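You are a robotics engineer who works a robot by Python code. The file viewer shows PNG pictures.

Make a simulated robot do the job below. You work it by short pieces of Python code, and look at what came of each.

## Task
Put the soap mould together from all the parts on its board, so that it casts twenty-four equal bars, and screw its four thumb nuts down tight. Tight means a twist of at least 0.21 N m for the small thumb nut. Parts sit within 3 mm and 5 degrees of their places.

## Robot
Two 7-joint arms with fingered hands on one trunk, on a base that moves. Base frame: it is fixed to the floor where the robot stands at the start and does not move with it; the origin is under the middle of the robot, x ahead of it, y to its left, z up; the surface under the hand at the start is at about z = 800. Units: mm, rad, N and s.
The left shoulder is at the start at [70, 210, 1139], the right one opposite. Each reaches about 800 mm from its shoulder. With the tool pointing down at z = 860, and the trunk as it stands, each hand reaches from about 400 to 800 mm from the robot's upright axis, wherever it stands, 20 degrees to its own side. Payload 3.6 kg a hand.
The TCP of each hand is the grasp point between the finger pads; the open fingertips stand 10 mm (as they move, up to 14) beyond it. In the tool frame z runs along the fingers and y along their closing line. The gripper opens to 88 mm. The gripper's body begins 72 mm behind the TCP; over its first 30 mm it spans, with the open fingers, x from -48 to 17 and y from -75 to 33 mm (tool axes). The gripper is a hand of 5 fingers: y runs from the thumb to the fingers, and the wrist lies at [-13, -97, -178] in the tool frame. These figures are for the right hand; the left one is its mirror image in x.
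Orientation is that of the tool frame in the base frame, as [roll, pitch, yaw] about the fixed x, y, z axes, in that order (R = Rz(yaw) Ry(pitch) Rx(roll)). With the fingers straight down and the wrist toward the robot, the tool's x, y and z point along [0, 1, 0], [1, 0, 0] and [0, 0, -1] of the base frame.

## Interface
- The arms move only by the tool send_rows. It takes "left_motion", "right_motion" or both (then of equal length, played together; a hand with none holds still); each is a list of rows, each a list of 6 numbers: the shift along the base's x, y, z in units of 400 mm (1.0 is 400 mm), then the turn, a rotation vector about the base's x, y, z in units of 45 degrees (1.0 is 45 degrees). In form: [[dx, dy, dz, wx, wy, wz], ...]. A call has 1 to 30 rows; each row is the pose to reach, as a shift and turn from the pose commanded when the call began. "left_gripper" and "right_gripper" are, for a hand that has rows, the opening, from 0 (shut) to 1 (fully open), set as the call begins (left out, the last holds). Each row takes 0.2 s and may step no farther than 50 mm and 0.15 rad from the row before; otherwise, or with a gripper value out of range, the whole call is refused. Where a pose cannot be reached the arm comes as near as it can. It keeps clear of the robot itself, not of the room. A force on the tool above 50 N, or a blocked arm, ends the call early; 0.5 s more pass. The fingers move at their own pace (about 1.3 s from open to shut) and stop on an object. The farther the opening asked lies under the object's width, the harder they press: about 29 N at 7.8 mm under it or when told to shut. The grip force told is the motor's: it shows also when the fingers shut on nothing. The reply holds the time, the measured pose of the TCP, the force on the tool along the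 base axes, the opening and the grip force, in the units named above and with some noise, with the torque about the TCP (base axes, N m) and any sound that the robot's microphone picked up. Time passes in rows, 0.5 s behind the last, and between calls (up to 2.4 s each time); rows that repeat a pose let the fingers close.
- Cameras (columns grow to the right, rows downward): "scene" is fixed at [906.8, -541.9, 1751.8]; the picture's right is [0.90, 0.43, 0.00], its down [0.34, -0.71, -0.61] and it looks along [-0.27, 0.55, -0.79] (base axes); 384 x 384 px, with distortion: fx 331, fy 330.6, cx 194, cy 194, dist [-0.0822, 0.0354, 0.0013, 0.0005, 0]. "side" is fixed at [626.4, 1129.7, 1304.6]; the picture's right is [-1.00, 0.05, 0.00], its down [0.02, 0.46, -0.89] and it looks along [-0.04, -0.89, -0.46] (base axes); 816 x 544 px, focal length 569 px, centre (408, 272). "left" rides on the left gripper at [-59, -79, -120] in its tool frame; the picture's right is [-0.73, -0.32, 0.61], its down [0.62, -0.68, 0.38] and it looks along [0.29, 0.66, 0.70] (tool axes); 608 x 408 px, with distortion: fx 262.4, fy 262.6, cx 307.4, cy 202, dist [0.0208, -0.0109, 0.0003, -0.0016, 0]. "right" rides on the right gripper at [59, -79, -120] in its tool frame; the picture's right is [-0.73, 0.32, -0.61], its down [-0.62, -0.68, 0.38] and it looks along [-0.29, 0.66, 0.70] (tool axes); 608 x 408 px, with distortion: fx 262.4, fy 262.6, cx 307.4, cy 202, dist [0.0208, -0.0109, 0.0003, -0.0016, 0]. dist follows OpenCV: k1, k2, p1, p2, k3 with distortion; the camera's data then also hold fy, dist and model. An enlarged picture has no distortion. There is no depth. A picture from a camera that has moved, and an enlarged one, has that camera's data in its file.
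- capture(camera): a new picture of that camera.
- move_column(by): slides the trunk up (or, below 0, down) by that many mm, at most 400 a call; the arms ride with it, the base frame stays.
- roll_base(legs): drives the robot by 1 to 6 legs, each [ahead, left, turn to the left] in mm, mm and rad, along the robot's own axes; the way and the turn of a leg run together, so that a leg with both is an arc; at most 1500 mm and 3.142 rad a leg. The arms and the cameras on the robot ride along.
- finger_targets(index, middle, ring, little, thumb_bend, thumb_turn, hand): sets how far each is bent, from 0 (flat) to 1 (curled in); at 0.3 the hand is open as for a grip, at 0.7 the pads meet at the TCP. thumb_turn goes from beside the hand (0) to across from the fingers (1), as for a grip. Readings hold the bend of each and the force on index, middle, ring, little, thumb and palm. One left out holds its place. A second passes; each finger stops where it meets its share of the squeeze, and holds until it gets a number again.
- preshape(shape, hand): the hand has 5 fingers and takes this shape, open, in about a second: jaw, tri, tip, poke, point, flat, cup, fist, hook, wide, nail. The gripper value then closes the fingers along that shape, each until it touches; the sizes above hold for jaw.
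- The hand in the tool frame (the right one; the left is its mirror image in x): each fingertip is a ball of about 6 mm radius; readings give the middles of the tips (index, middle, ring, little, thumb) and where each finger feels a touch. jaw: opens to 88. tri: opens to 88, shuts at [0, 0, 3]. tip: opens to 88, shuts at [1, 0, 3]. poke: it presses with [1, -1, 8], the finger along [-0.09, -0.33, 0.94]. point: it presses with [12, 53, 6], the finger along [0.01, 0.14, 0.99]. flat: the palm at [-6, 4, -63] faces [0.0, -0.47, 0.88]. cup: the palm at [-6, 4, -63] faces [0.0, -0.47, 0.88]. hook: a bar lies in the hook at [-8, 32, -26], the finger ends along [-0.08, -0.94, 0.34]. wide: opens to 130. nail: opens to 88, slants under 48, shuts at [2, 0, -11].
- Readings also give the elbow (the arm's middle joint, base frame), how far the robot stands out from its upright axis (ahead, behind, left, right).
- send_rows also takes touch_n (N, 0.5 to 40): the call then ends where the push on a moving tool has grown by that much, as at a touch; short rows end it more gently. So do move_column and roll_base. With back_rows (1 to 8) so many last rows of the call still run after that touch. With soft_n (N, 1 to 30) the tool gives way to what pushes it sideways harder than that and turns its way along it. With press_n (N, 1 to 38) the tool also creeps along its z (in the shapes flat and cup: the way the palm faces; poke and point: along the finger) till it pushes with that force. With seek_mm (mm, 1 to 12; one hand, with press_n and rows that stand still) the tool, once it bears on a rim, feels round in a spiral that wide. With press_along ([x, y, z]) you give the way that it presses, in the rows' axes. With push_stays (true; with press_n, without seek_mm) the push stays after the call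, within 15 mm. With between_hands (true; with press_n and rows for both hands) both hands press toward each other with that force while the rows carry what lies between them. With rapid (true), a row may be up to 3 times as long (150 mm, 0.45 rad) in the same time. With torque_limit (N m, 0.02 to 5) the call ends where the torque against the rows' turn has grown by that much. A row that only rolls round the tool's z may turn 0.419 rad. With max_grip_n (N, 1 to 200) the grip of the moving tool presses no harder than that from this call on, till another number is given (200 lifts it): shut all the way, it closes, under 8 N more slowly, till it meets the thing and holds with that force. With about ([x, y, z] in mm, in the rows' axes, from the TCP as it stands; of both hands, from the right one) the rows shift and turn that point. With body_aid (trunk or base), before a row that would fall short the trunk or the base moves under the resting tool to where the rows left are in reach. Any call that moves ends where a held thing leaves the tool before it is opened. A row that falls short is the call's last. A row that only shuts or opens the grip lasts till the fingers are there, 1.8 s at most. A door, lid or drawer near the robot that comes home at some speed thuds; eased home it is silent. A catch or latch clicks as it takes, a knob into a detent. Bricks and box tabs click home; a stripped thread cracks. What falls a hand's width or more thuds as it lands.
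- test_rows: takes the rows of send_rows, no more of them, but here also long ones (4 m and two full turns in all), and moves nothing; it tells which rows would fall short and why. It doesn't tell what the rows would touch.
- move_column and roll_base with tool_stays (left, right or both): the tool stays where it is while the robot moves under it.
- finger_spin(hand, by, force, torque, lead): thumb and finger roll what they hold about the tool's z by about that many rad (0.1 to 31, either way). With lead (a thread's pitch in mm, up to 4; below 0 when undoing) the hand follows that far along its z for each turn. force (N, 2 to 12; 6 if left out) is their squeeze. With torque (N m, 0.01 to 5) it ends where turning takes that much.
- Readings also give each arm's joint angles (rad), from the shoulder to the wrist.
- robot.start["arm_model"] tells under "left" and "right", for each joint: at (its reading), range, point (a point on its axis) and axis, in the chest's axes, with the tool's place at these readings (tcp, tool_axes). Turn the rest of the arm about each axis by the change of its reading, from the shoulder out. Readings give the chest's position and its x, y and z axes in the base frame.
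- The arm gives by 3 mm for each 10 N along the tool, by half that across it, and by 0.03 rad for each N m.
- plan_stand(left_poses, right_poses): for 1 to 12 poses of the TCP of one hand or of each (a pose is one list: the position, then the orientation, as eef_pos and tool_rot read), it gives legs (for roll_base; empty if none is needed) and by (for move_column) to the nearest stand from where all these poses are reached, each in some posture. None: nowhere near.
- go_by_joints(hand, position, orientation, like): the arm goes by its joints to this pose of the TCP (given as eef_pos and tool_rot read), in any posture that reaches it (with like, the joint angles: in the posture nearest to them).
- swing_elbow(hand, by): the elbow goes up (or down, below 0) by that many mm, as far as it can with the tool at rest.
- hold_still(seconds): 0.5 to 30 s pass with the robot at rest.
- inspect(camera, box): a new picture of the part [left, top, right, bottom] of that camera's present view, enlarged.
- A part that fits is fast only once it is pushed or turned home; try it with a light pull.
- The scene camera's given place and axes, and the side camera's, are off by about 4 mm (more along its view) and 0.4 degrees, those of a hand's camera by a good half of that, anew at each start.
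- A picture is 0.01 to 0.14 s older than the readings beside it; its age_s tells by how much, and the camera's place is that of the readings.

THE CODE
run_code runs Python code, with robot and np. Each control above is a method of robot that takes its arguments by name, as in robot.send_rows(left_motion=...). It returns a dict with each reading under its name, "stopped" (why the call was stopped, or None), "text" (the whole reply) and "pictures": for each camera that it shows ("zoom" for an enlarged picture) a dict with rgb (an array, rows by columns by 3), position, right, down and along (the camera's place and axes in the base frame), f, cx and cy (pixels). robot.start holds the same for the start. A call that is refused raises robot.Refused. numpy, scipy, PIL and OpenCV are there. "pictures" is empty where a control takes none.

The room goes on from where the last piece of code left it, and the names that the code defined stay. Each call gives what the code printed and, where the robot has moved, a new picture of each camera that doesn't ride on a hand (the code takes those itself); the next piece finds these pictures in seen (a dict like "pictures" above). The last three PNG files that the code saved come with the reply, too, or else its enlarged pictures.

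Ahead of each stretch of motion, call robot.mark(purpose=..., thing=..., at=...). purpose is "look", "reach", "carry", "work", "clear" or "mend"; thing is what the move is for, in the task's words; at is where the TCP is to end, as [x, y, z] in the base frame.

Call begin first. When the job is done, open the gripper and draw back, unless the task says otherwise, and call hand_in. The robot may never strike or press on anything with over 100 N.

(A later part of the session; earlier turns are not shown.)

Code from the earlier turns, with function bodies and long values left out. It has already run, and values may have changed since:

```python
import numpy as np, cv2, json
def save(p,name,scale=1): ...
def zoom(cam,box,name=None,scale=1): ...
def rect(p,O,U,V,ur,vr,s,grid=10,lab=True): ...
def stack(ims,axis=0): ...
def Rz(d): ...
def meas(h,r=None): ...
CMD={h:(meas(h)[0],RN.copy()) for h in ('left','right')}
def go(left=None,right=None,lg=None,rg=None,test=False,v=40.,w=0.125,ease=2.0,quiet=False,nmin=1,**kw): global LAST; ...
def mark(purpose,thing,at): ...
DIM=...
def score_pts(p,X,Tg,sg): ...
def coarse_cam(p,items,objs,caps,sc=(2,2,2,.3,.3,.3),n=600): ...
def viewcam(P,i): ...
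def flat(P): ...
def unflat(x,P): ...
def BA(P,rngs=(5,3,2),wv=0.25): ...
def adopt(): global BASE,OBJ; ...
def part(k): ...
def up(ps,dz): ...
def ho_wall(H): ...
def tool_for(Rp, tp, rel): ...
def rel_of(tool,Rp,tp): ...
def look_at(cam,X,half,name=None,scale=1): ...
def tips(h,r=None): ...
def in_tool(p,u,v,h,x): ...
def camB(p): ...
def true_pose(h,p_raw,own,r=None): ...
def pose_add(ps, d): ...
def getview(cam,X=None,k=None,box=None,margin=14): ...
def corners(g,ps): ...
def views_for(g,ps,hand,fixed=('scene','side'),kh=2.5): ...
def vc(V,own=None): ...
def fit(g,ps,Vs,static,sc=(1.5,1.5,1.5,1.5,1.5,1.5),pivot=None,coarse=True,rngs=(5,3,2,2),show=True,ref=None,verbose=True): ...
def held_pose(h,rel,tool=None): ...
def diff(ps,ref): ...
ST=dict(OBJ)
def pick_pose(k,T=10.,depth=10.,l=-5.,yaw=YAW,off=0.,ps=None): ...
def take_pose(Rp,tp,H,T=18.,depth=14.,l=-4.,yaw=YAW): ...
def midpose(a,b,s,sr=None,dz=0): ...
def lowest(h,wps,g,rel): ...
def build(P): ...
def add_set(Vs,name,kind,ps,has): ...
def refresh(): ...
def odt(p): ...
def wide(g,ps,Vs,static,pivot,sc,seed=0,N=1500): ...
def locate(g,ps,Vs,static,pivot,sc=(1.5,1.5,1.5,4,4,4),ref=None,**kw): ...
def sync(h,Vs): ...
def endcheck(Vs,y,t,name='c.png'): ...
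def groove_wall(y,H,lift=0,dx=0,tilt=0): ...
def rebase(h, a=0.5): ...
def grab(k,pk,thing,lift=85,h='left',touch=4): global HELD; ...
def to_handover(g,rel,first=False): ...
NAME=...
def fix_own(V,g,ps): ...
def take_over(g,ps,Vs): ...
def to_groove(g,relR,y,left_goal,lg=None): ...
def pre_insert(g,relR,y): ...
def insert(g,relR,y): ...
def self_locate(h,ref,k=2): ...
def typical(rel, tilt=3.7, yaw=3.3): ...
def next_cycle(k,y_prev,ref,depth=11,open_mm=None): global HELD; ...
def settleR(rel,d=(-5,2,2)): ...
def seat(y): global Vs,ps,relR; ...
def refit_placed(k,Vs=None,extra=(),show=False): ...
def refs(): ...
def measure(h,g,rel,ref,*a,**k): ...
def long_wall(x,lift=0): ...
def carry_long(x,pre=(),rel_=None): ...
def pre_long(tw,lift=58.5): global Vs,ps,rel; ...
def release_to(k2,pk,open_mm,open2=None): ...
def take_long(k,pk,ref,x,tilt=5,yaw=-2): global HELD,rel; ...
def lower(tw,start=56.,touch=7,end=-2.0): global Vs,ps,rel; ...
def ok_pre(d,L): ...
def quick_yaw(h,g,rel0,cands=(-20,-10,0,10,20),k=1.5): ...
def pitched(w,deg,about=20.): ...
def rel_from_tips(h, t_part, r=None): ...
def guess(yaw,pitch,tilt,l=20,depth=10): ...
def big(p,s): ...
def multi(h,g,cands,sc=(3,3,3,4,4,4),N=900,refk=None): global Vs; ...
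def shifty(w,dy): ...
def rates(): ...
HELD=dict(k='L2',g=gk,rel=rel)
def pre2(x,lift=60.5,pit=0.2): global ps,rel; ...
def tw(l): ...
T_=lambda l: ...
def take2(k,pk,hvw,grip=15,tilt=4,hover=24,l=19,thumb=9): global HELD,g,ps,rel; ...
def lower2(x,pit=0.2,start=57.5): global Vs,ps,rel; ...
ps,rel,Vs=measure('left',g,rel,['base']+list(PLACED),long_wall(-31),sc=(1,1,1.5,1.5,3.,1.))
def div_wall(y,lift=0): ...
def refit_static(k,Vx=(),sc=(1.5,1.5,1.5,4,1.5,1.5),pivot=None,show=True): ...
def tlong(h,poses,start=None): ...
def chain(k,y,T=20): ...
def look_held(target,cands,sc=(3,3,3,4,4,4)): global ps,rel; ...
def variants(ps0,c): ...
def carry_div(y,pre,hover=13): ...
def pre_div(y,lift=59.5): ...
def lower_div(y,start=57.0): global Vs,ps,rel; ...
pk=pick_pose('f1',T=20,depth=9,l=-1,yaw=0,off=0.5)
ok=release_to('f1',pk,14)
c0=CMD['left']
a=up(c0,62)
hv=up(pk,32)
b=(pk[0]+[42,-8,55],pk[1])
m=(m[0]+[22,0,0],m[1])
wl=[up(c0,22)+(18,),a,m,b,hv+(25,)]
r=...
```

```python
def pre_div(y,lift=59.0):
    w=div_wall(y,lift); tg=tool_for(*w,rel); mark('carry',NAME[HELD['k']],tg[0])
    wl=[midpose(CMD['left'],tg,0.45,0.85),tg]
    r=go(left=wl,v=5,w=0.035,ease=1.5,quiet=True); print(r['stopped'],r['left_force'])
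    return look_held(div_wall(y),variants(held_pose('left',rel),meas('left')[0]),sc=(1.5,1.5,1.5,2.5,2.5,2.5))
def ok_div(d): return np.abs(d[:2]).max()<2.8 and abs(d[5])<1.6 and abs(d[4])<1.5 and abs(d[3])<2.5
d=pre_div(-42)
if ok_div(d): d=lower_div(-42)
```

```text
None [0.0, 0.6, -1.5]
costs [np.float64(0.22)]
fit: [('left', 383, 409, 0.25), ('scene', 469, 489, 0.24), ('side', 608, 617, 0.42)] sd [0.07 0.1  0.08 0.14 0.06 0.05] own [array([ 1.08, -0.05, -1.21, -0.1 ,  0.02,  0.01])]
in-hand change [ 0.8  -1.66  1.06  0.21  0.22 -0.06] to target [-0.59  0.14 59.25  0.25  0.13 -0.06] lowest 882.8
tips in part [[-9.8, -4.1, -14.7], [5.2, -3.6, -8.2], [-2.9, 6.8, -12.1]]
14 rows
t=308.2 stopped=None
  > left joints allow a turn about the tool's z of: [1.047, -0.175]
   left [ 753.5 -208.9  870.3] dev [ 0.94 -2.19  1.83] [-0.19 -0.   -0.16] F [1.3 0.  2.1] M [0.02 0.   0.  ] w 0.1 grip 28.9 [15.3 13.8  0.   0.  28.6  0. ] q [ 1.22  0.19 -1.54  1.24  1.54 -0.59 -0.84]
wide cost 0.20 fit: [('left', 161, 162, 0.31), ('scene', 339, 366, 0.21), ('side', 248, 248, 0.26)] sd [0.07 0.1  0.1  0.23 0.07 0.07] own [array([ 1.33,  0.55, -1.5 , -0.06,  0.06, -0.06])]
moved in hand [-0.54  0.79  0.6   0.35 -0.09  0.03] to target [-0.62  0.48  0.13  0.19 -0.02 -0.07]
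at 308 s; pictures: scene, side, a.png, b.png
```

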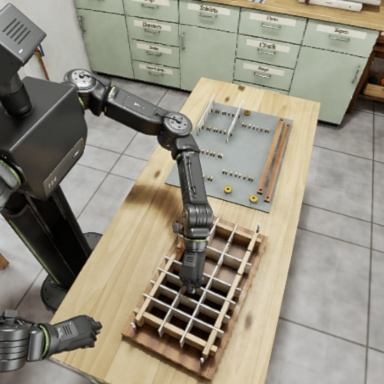

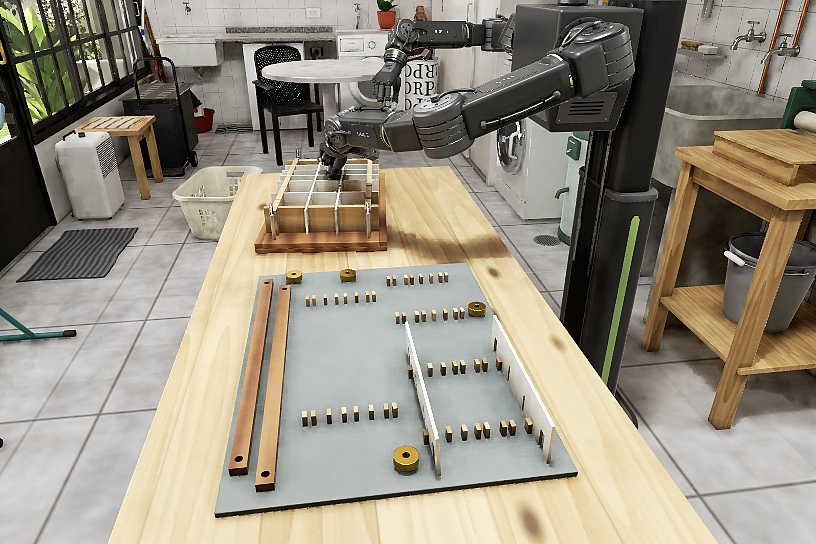

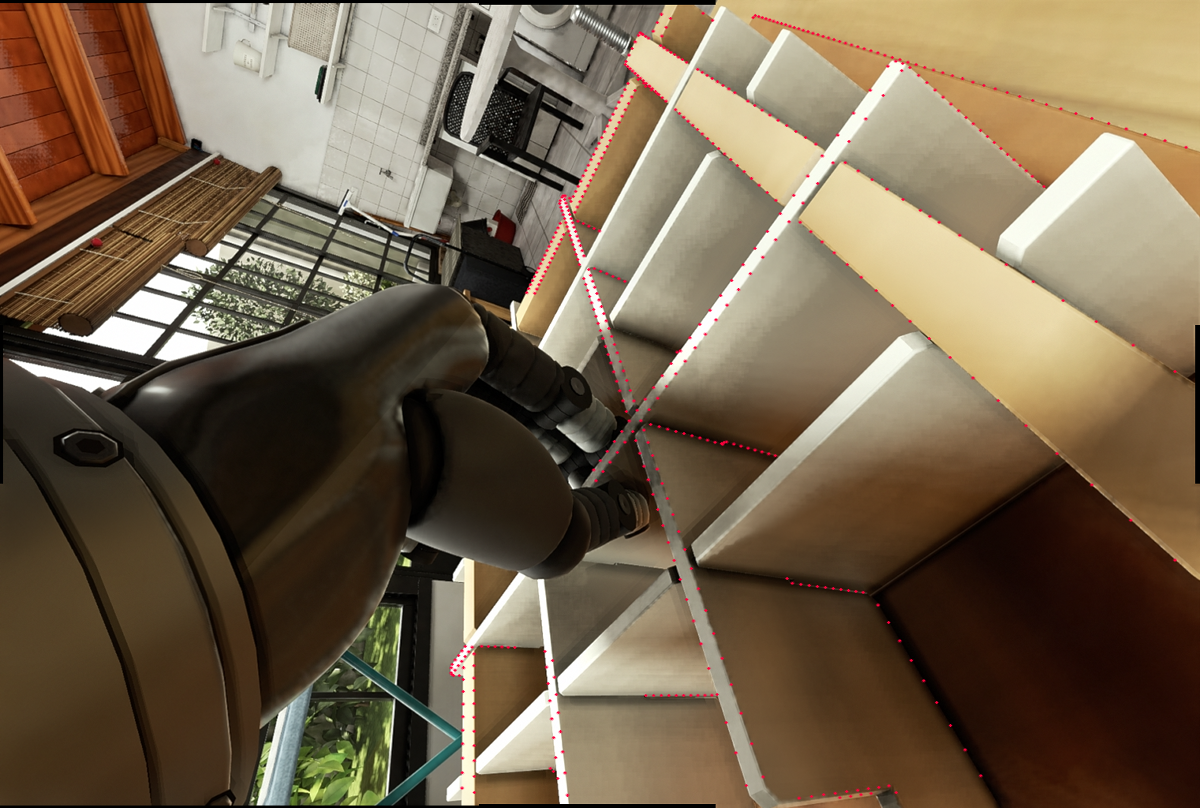

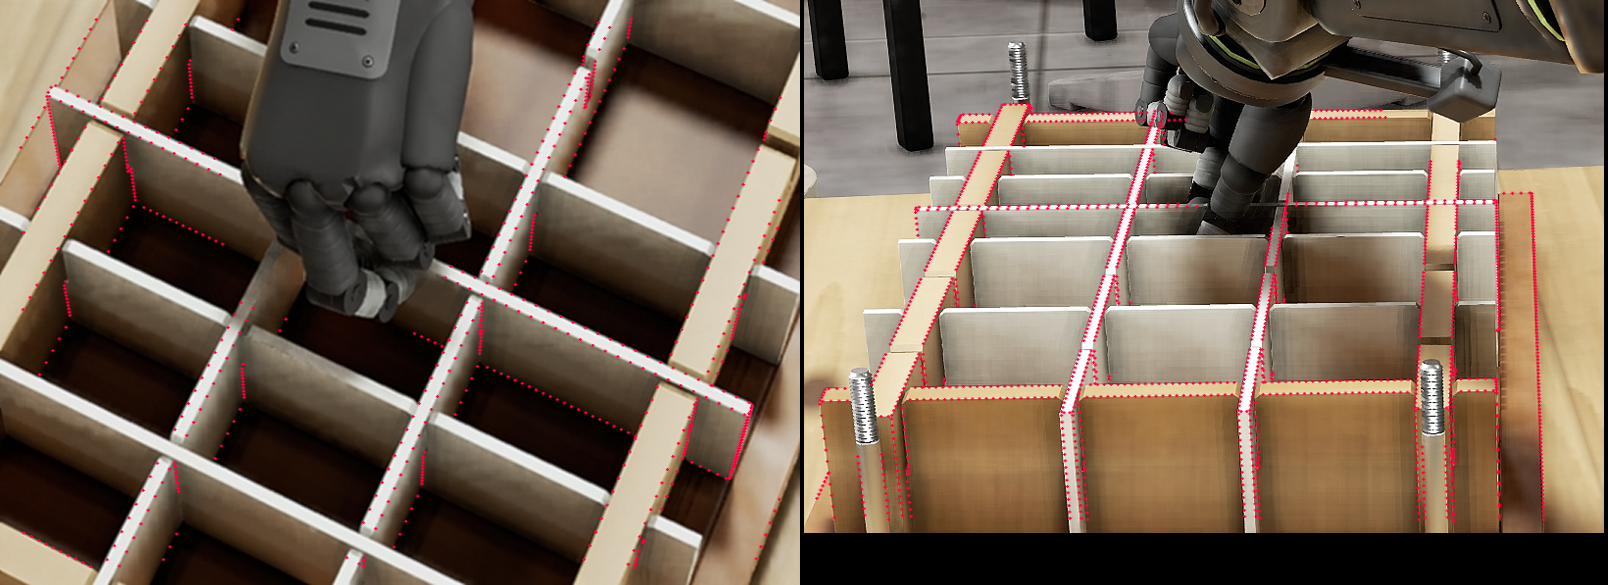

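```python
Rp,tp=ST['n5'][1:]; tpv=tp+Rp@[0,0,-12]+[0,0,12]
pk=pick_pose('n5',T=20,depth=9,l=-1,yaw=0,off=0.5,ps=(Rz(95.68),tpv)); print(pk[0])
ok=release_to('n5',pk,14); print(ok)
if ok: V=self_locate('left',['n5','n1','b1','b2'])
```

```text
[585.26 551.44 853.43]
26 rows; every row is in reach
left fingertips at the last pose, as now bent (base frame): [[600.0, 544.0, 879.0], [599.0, 558.0, 885.0], [580.0, 552.0, 937.0], [579.0, 559.0, 945.0], [572.0, 549.0, 882.0]]
26 rows
t=316.3 stopped=None
  > left joints allow a turn about the tool's z of: [0.0, 0.0]
   left [585.5 549.9 884.1] dev [ 0.24 -1.54 -1.33] [-0.09 -0.31  0.01] F [0.4 0.1 0.1] M [-0.01  0.01 -0.01] w 11.0 grip 0.1 [0.  0.1 0.  0.  0.  0. ] q [ 1.08  1.52 -1.47  1.35  1.3  -0.49 -0.06]
True
own left [-0.07 -0.99 -1.82  0.02 -0.01 -0.08] cmd shift [-0.05 -3.22 -0.12]
at 316 s; pictures: scene, side, c.png
```

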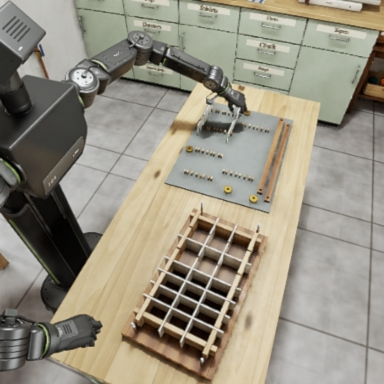

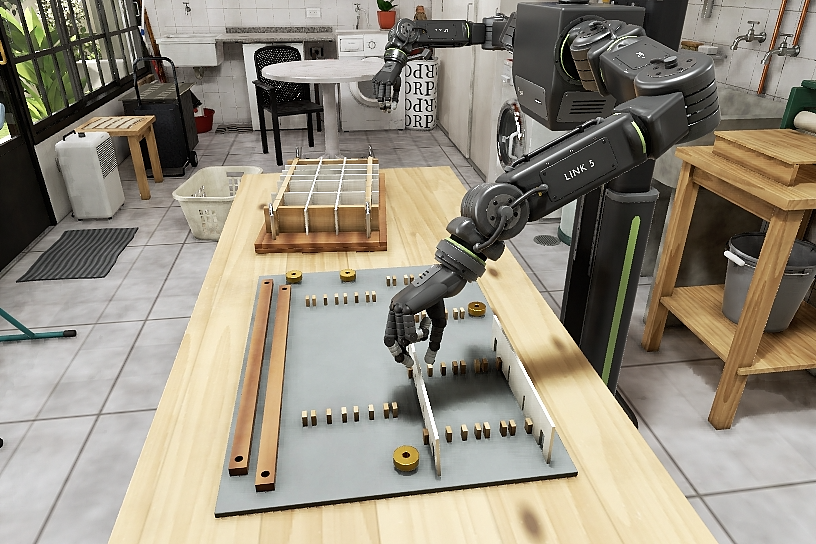

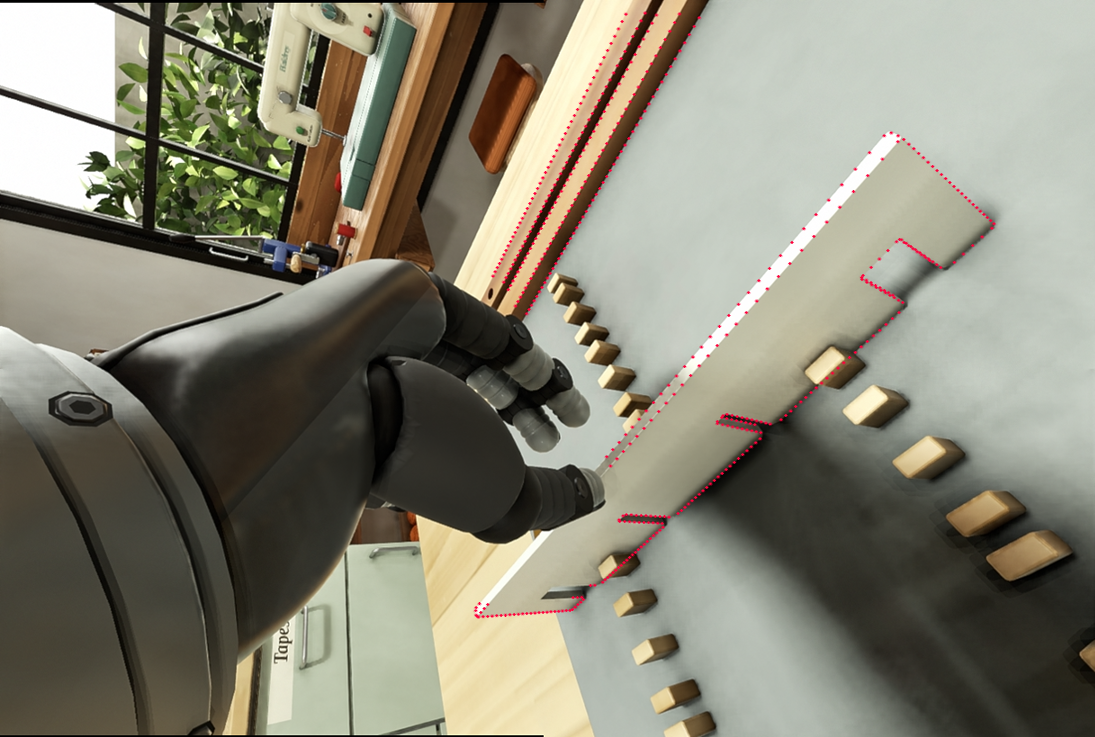

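```python
assert take2('n5',pk,None,grip=200,tilt=3.5)
d=carry_div(42,[up(pk,18)+(14,),up(pk,70)],hover=11)
if d is not None and abs(d[3])<7 and abs(d[5])<7:
    d=pre_div(42)
    if ok_div(d): d=lower_div(42)
```

```text
[[-7.7  3.6  2.9]
 [ 6.3  4.3  1.8]
 [ 0.2 -7.   1.7]] [13.8, 11.4, 0.1, 0.1, 28.3, 0.0]
lowest [810. 824. 851. 877. 889. 899. 908. 918. 926. 929. 929. 929. 929. 929.
 929. 929. 930. 930. 929. 924. 917. 906. 895. 890.]
24 rows; every row is in reach
left fingertips at the last pose, as now bent (base frame): [[752.0, -127.0, 932.0], [765.0, -127.0, 938.0], [760.0, -110.0, 989.0], [767.0, -109.0, 997.0], [758.0, -117.0, 934.0]]
24 rows
t=325.6 stopped=None
  > left joints allow a turn about the tool's z of: [1.571, -1.571]
   left [ 756.5 -123.   936.3] dev [ 0.45  1.2  -0.28] [ 0.13 -0.25  0.06] F [-0.3 -0.3 -1.2] M [0.01 0.   0.  ] w 0.2 grip 28.8 [14.  13.2  0.   0.1 27.2  0. ] q [ 1.24  0.42 -1.36  1.44  1.57 -0.8  -0.9 ]
[[-7.7, 3.6, 2.9], [6.3, 4.3, 1.8], [1.1, -6.1, 1.3]]
costs [np.float64(0.19)]
fit: [('left', 374, 384, 0.42), ('scene', 509, 519, 0.23), ('side', 613, 621, 0.38)] sd [0.07 0.1  0.08 0.13 0.05 0.05] own [array([ 0.05, -0.92, -0.67, -0.05,  0.  , -0.07])]
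in-hand change [ 2.    1.02  0.63 -2.59  0.77 -2.09] to target [ 1.45  2.21 67.18 -2.47  0.56 -1.96] lowest 889.9
tips in part [[-7.9, -4.2, -15.3], [4.8, -3.9, -9.2], [-0.6, 6.1, -11.5]]
None [-0.5, -0.1, -0.3]
costs [np.float64(0.22)]
fit: [('left', 384, 388, 0.29), ('scene', 492, 505, 0.22), ('side', 613, 618, 0.37)] sd [0.06 0.1  0.08 0.13 0.05 0.05] own [array([ 0.29,  0.1 , -1.21,  0.05,  0.01,  0.07])]
in-hand change [ 0.   -0.66 -1.15 -0.17  0.16 -0.16] to target [ 0.82  0.74 58.48 -0.01  0.23 -0.52] lowest 881.8
tips in part [[-8.0, -4.4, -14.1], [4.6, -4.1, -8.0], [-0.8, 5.9, -10.2]]
14 rows
t=329.9 stopped=None
  > left joints allow a turn about the tool's z of: [1.396, -1.92]
   left [ 756.3 -125.9  870.1] dev [ 2.1  -1.68  0.94] [-0.03  0.2   0.02] F [ 0.2 -0.5  0.5] M [ 0.04 -0.04  0.  ] w 0.2 grip 29.1 [14.3 13.2  0.   0.  27.7  0. ] q [ 1.17  0.38 -1.44  1.38  1.47 -0.7  -0.88]
wide cost 0.29 fit: [('left', 223, 231, 0.23), ('scene', 360, 377, 0.27), ('side', 246, 247, 0.26)] sd [0.07 0.11 0.1  0.16 0.06 0.07] own [array([ 2.26, -0.08, -1.06,  0.01,  0.07, -0.07])]
moved in hand [-0.63  0.66  2.36 -0.23 -0.28 -0.13] to target [-0.32  0.2   0.23 -0.25  0.03 -0.1 ]
at 330 s; pictures: scene, side, a.png, b.png
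```

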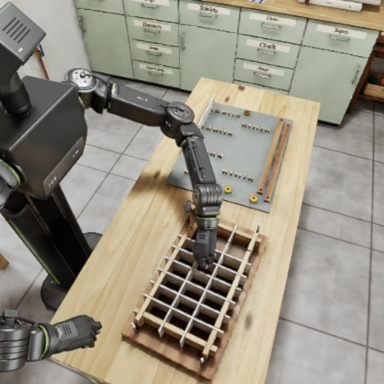

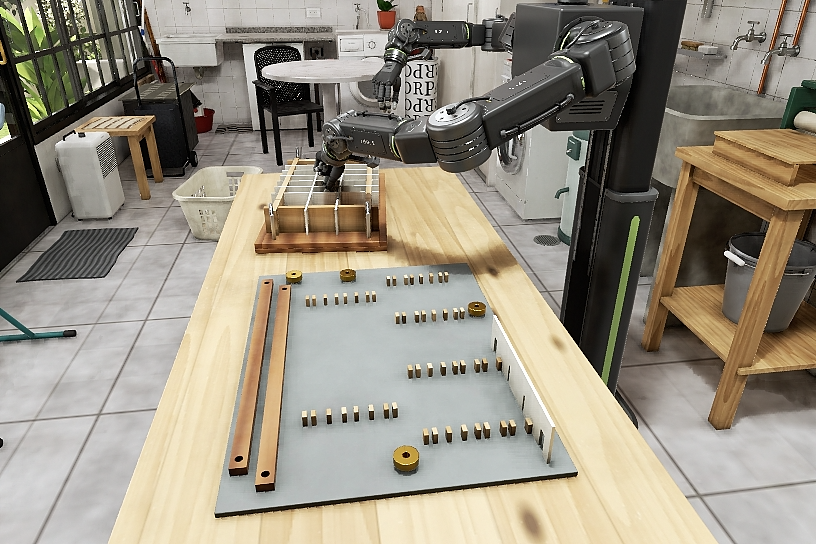

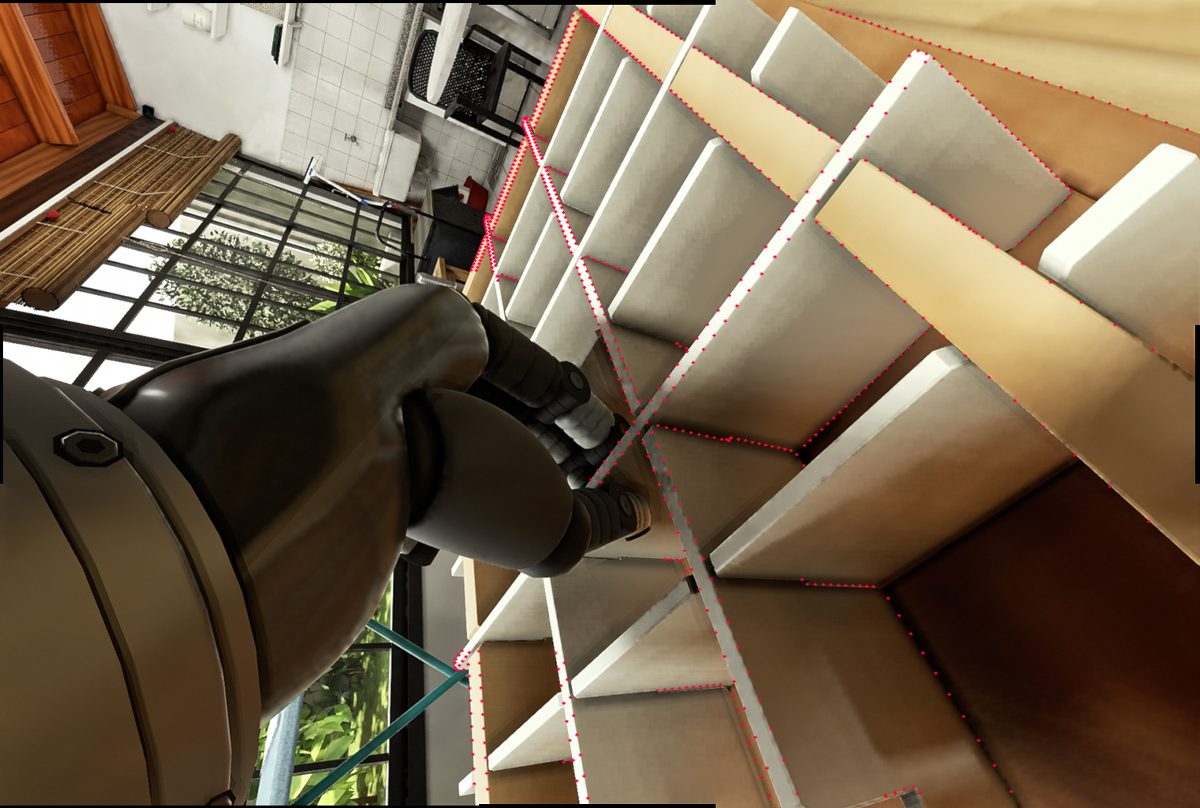

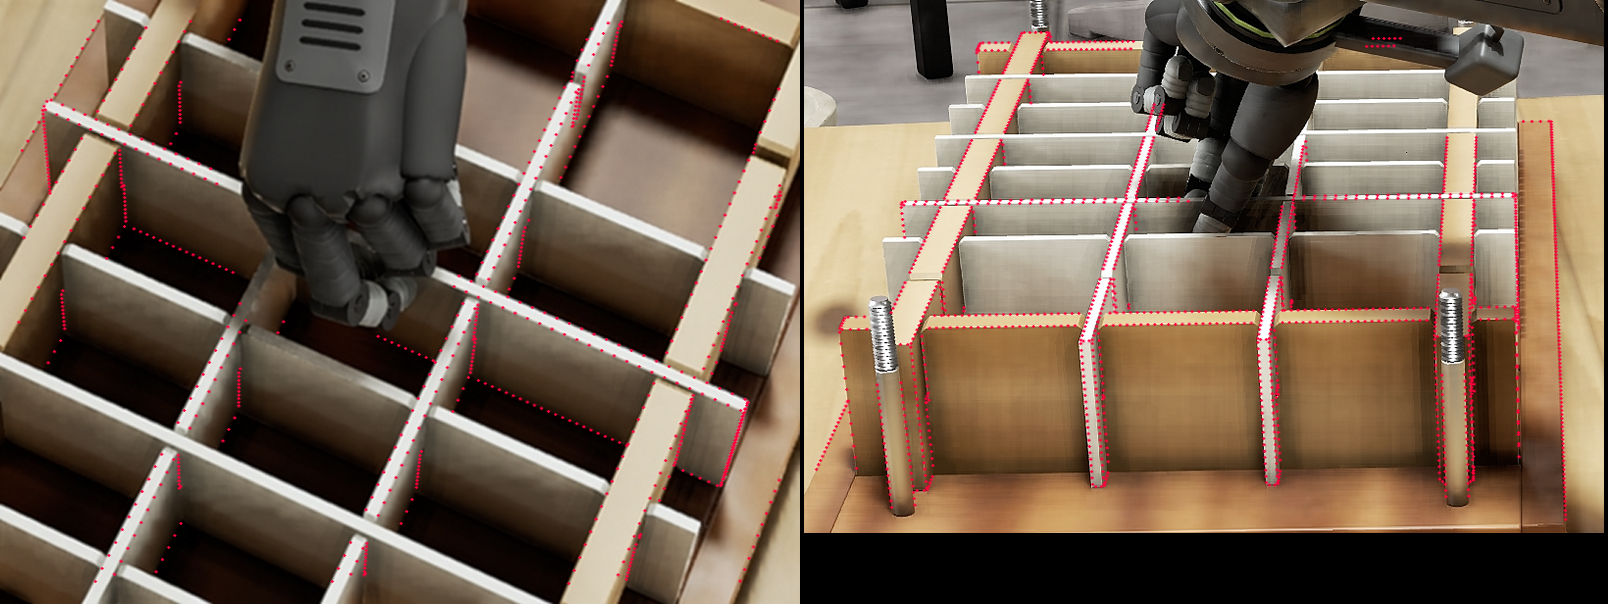

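```python
pk=pick_pose('n1',T=20,depth=9,l=-1,yaw=0,off=0.5); print(pk[0])
ok=release_to('n1',pk,14); print(ok)
if ok: V=self_locate('left',['n1','b1','b2'])
```

```text
[455.43 539.5  853.55]
25 rows; every row is in reach
left fingertips at the last pose, as now bent (base frame): [[470.0, 534.0, 879.0], [469.0, 548.0, 884.0], [450.0, 541.0, 936.0], [448.0, 548.0, 944.0], [442.0, 537.0, 882.0]]
25 rows
t=338.3 stopped=None
  > left joints allow a turn about the tool's z of: [0.0, 0.0]
   left [457.9 537.7 886.2] dev [ 2.47 -1.8   0.65] [-0.05 -0.09  0.1 ] F [0.6 0.1 1.1] M [0.   0.02 0.03] w 13.3 grip 0.1 [0.1 0.  0.  0.  0.1 0. ] q [ 1.03  1.89 -1.63  1.69  1.23 -0.29  0.04]
True
own left [ 0.37 -0.05 -0.77  0.03  0.02  0.03] cmd shift [ 1.98 -2.51  0.74]
at 338 s; pictures: scene, side, c.png
```

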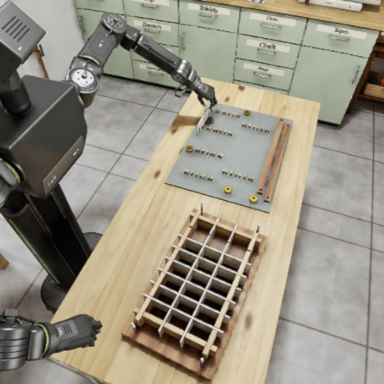

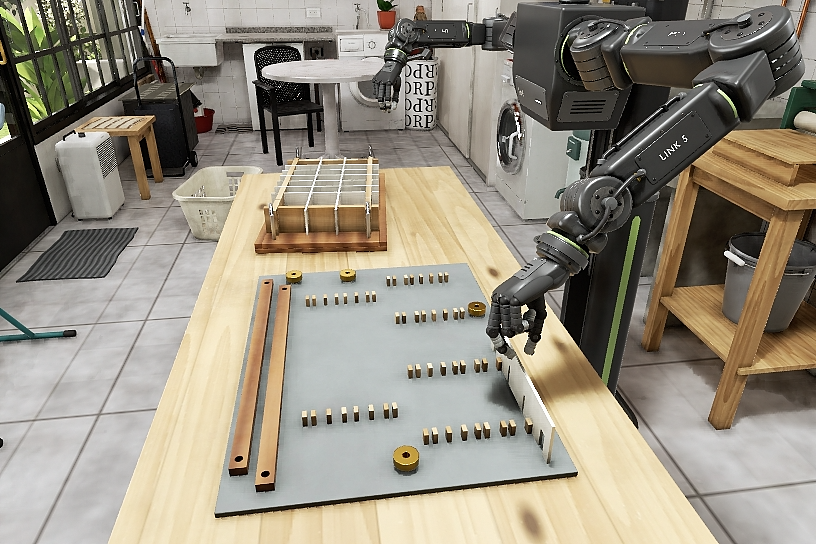

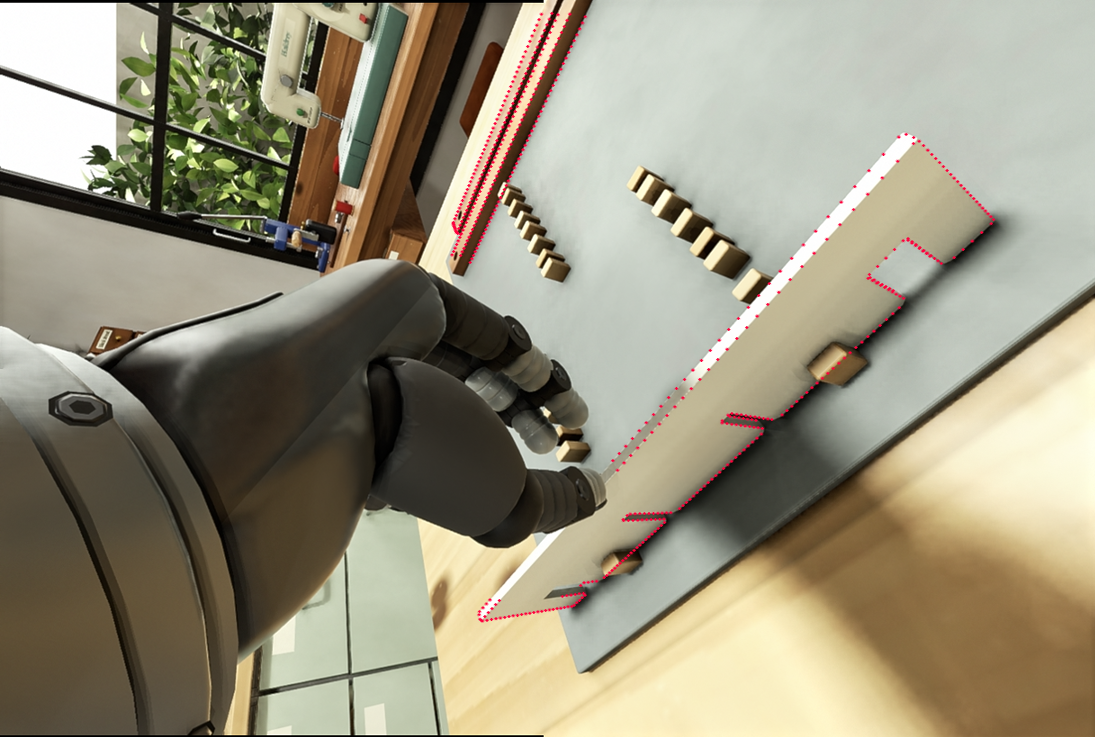

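```python
assert take2('n1',pk,None,grip=200,tilt=6)
d=carry_div(126,[up(pk,18)+(14,),up(pk,70)],hover=11)
if d is not None and abs(d[3])<7 and abs(d[5])<7:
    d=pre_div(126)
    if ok_div(d): d=lower_div(126)
```

```text
[[-7.5  4.   2.5]
 [ 6.7  4.2  1.5]
 [-0.5 -6.4  2.1]] [13.5, 14.1, 0.0, 0.1, 27.3, 0.0]
lowest [811. 824. 851. 877. 890. 900. 910. 921. 928. 930. 929. 929. 929. 930.
 930. 930. 931. 930. 925. 917. 906. 895. 890.]
23 rows; every row is in reach
left fingertips at the last pose, as now bent (base frame): [[749.0, -44.0, 930.0], [762.0, -44.0, 936.0], [756.0, -28.0, 990.0], [764.0, -27.0, 998.0], [756.0, -34.0, 933.0]]
23 rows
t=347.1 stopped=None
  > left joints allow a turn about the tool's z of: [2.094, -1.745]
   left [755.6 -42.  934.2] dev [-0.22 -1.58 -2.32] [ 0.16 -0.1   0.24] F [ 0.3 -0.1 -0.5] M [0.02 0.   0.  ] w 0.0 grip 28.5 [14.2 13.   0.   0.1 27.3  0.1] q [ 1.18  0.58 -1.26  1.48  1.65 -0.9  -1.06]
[[-7.5, 4.0, 2.5], [8.0, 3.3, 2.8], [-1.0, -6.1, 2.9]]
costs [np.float64(0.2)]
fit: [('left', 447, 453, 0.32), ('scene', 497, 506, 0.19), ('side', 578, 583, 0.4)] sd [0.07 0.09 0.07 0.14 0.05 0.05] own [array([ 0.15,  1.18, -1.83, -0.06, -0.02,  0.01])]
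in-hand change [ 1.16 -0.56  2.2  -1.67  0.02  4.26] to target [ 0.88  0.05 66.84 -1.5  -0.13  4.55] lowest 890.5
tips in part [[-8.7, -4.5, -16.5], [6.0, -4.6, -11.5], [-1.7, 5.2, -15.4]]
None [0.1, -0.4, -0.4]
costs [np.float64(0.21)]
fit: [('left', 447, 451, 0.21), ('scene', 531, 545, 0.3), ('side', 573, 583, 0.41)] sd [0.07 0.09 0.07 0.14 0.05 0.05] own [array([ 0.4 ,  0.54, -1.36,  0.04,  0.04, -0.  ])]
in-hand change [ 0.3  -0.55 -0.56  0.25 -0.01  0.48] to target [-0.46  1.97 59.76  0.04  0.    0.48] lowest 883.6
tips in part [[-8.4, -3.2, -15.5], [6.5, -4.3, -10.7], [-0.9, 6.2, -13.0]]
15 rows
t=352.7 stopped=None
  > left joints allow a turn about the tool's z of: [2.094, -2.269]
   left [755.7 -40.8 867.6] dev [ 1.23 -1.95  0.6 ] [-0.02  0.02 -0.02] F [0.2 0.2 1.5] M [0.04 0.02 0.03] w 0.0 grip 29.1 [15.8 12.2  0.   0.  27.6  0. ] q [ 1.08  0.52 -1.27  1.34  1.7  -0.89 -1.3 ]
wide cost 0.19 fit: [('left', 188, 194, 0.3), ('scene', 382, 403, 0.15), ('side', 187, 194, 0.25)] sd [0.08 0.1  0.09 0.25 0.06 0.07] own [array([ 0.15,  1.02,  0.38,  0.04,  0.  , -0.08])]
moved in hand [-1.77  1.73  1.68  1.17 -0.11 -0.11] to target [ 0.26  0.1   0.24  1.09 -0.01 -0.13]
at 353 s; pictures: scene, side, a.png, b.png
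```

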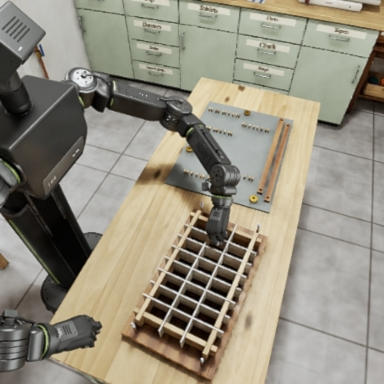

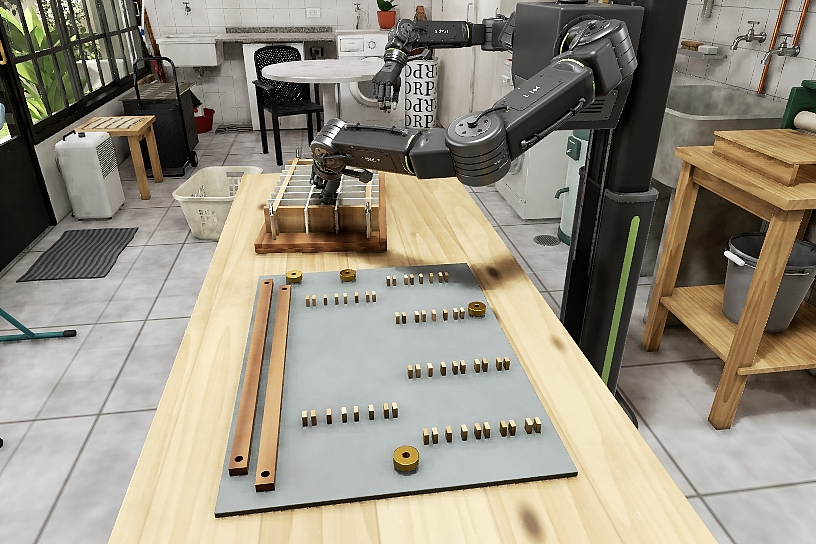

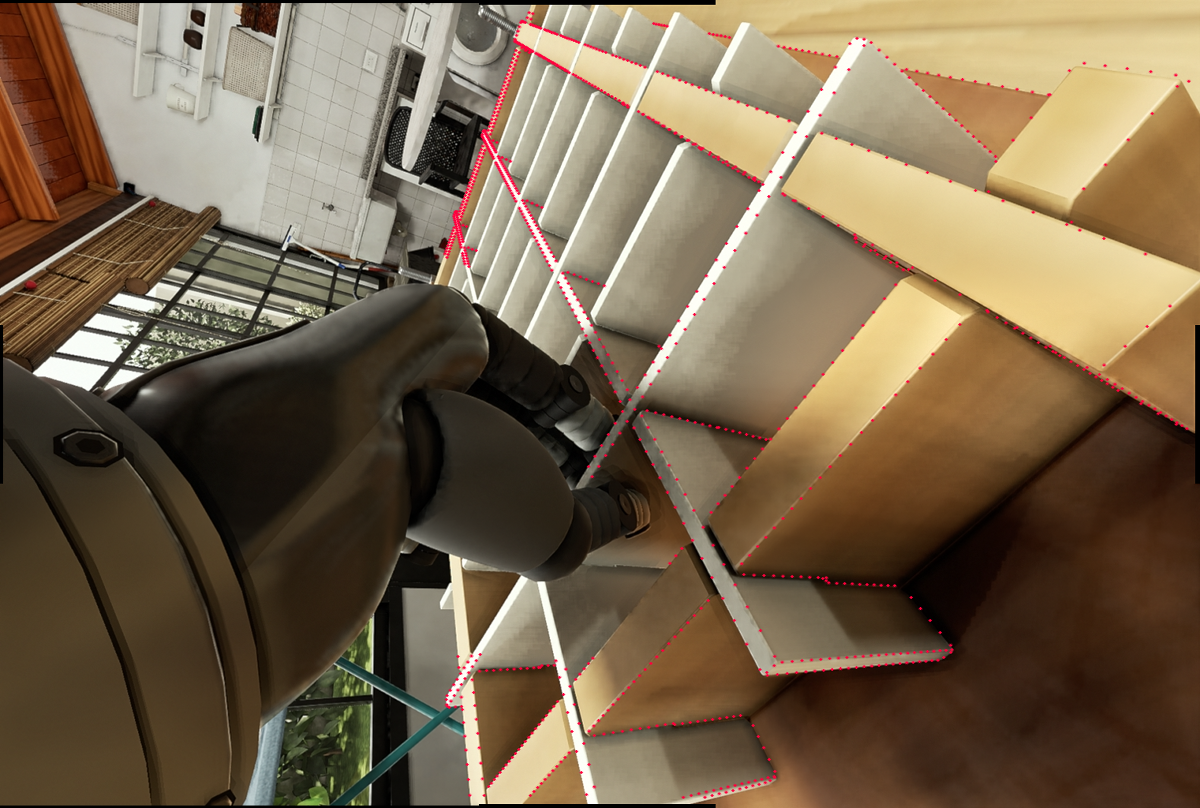

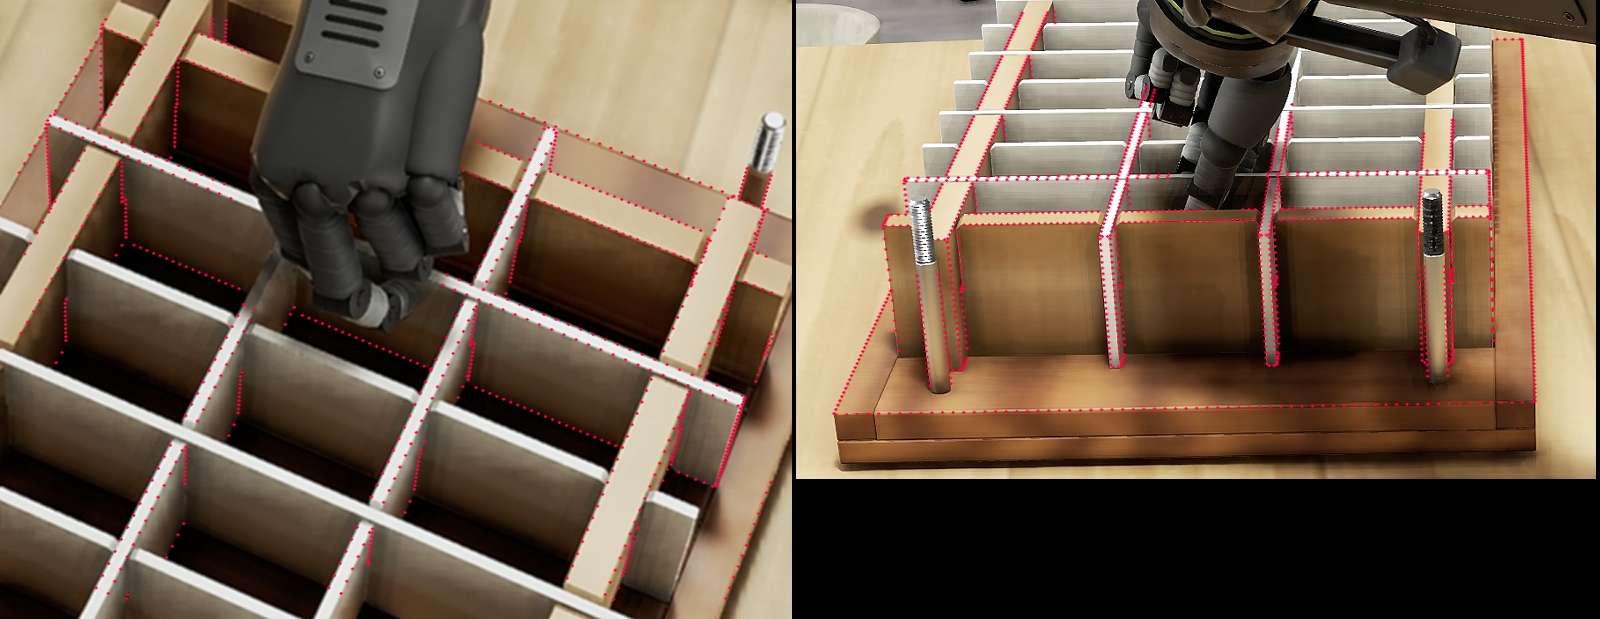

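```python
print(DIM)
a=zoom('scene',[20,190,140,330]); save(a,'a.png',2.2)
b=zoom('side',[520,280,816,544]); save(b,'b.png',1.2)
Rb,tb=ST['b1'][1:]
e1=tb+Rb@[205,-16,0]; e0=tb+Rb@[-222,-16,0]
p1=look_at('side',e1,50); p0=look_at('scene',e0,60); p2=look_at('scene',e1,60)
ims=[rect(p,c,Rb[:,0],Rb[:,1],(-45,45),(-35,35),7) for p,c in ((p1,e1),(p2,e1),(p0,e0))]
save(stack(ims,1),'c.png')
```

```text
{'Lc': 238.0, 'Ll': 388.0, 'H': np.float64(55.40291740235245), 'G': 12.0, 'tn': 4.0, 'tk': 12.0, 'sd': np.float64(28.34515848296013), 'c1': 31.0, 'c2': 97.0, 'p1': 84.0, 'p2': 172.0, 'cl': 1.0, 'ch': 2.0, 'Lb': 452.0, 'Wb': 20.0, 'Hb': np.float64(11.388262060610302), 'sy': 212.0, 'BW': 135.0, 'BL': 232.0, 'GL': 120.0, 'SH': 78.0}
at 353 s; pictures: a.png, b.png, c.png
```

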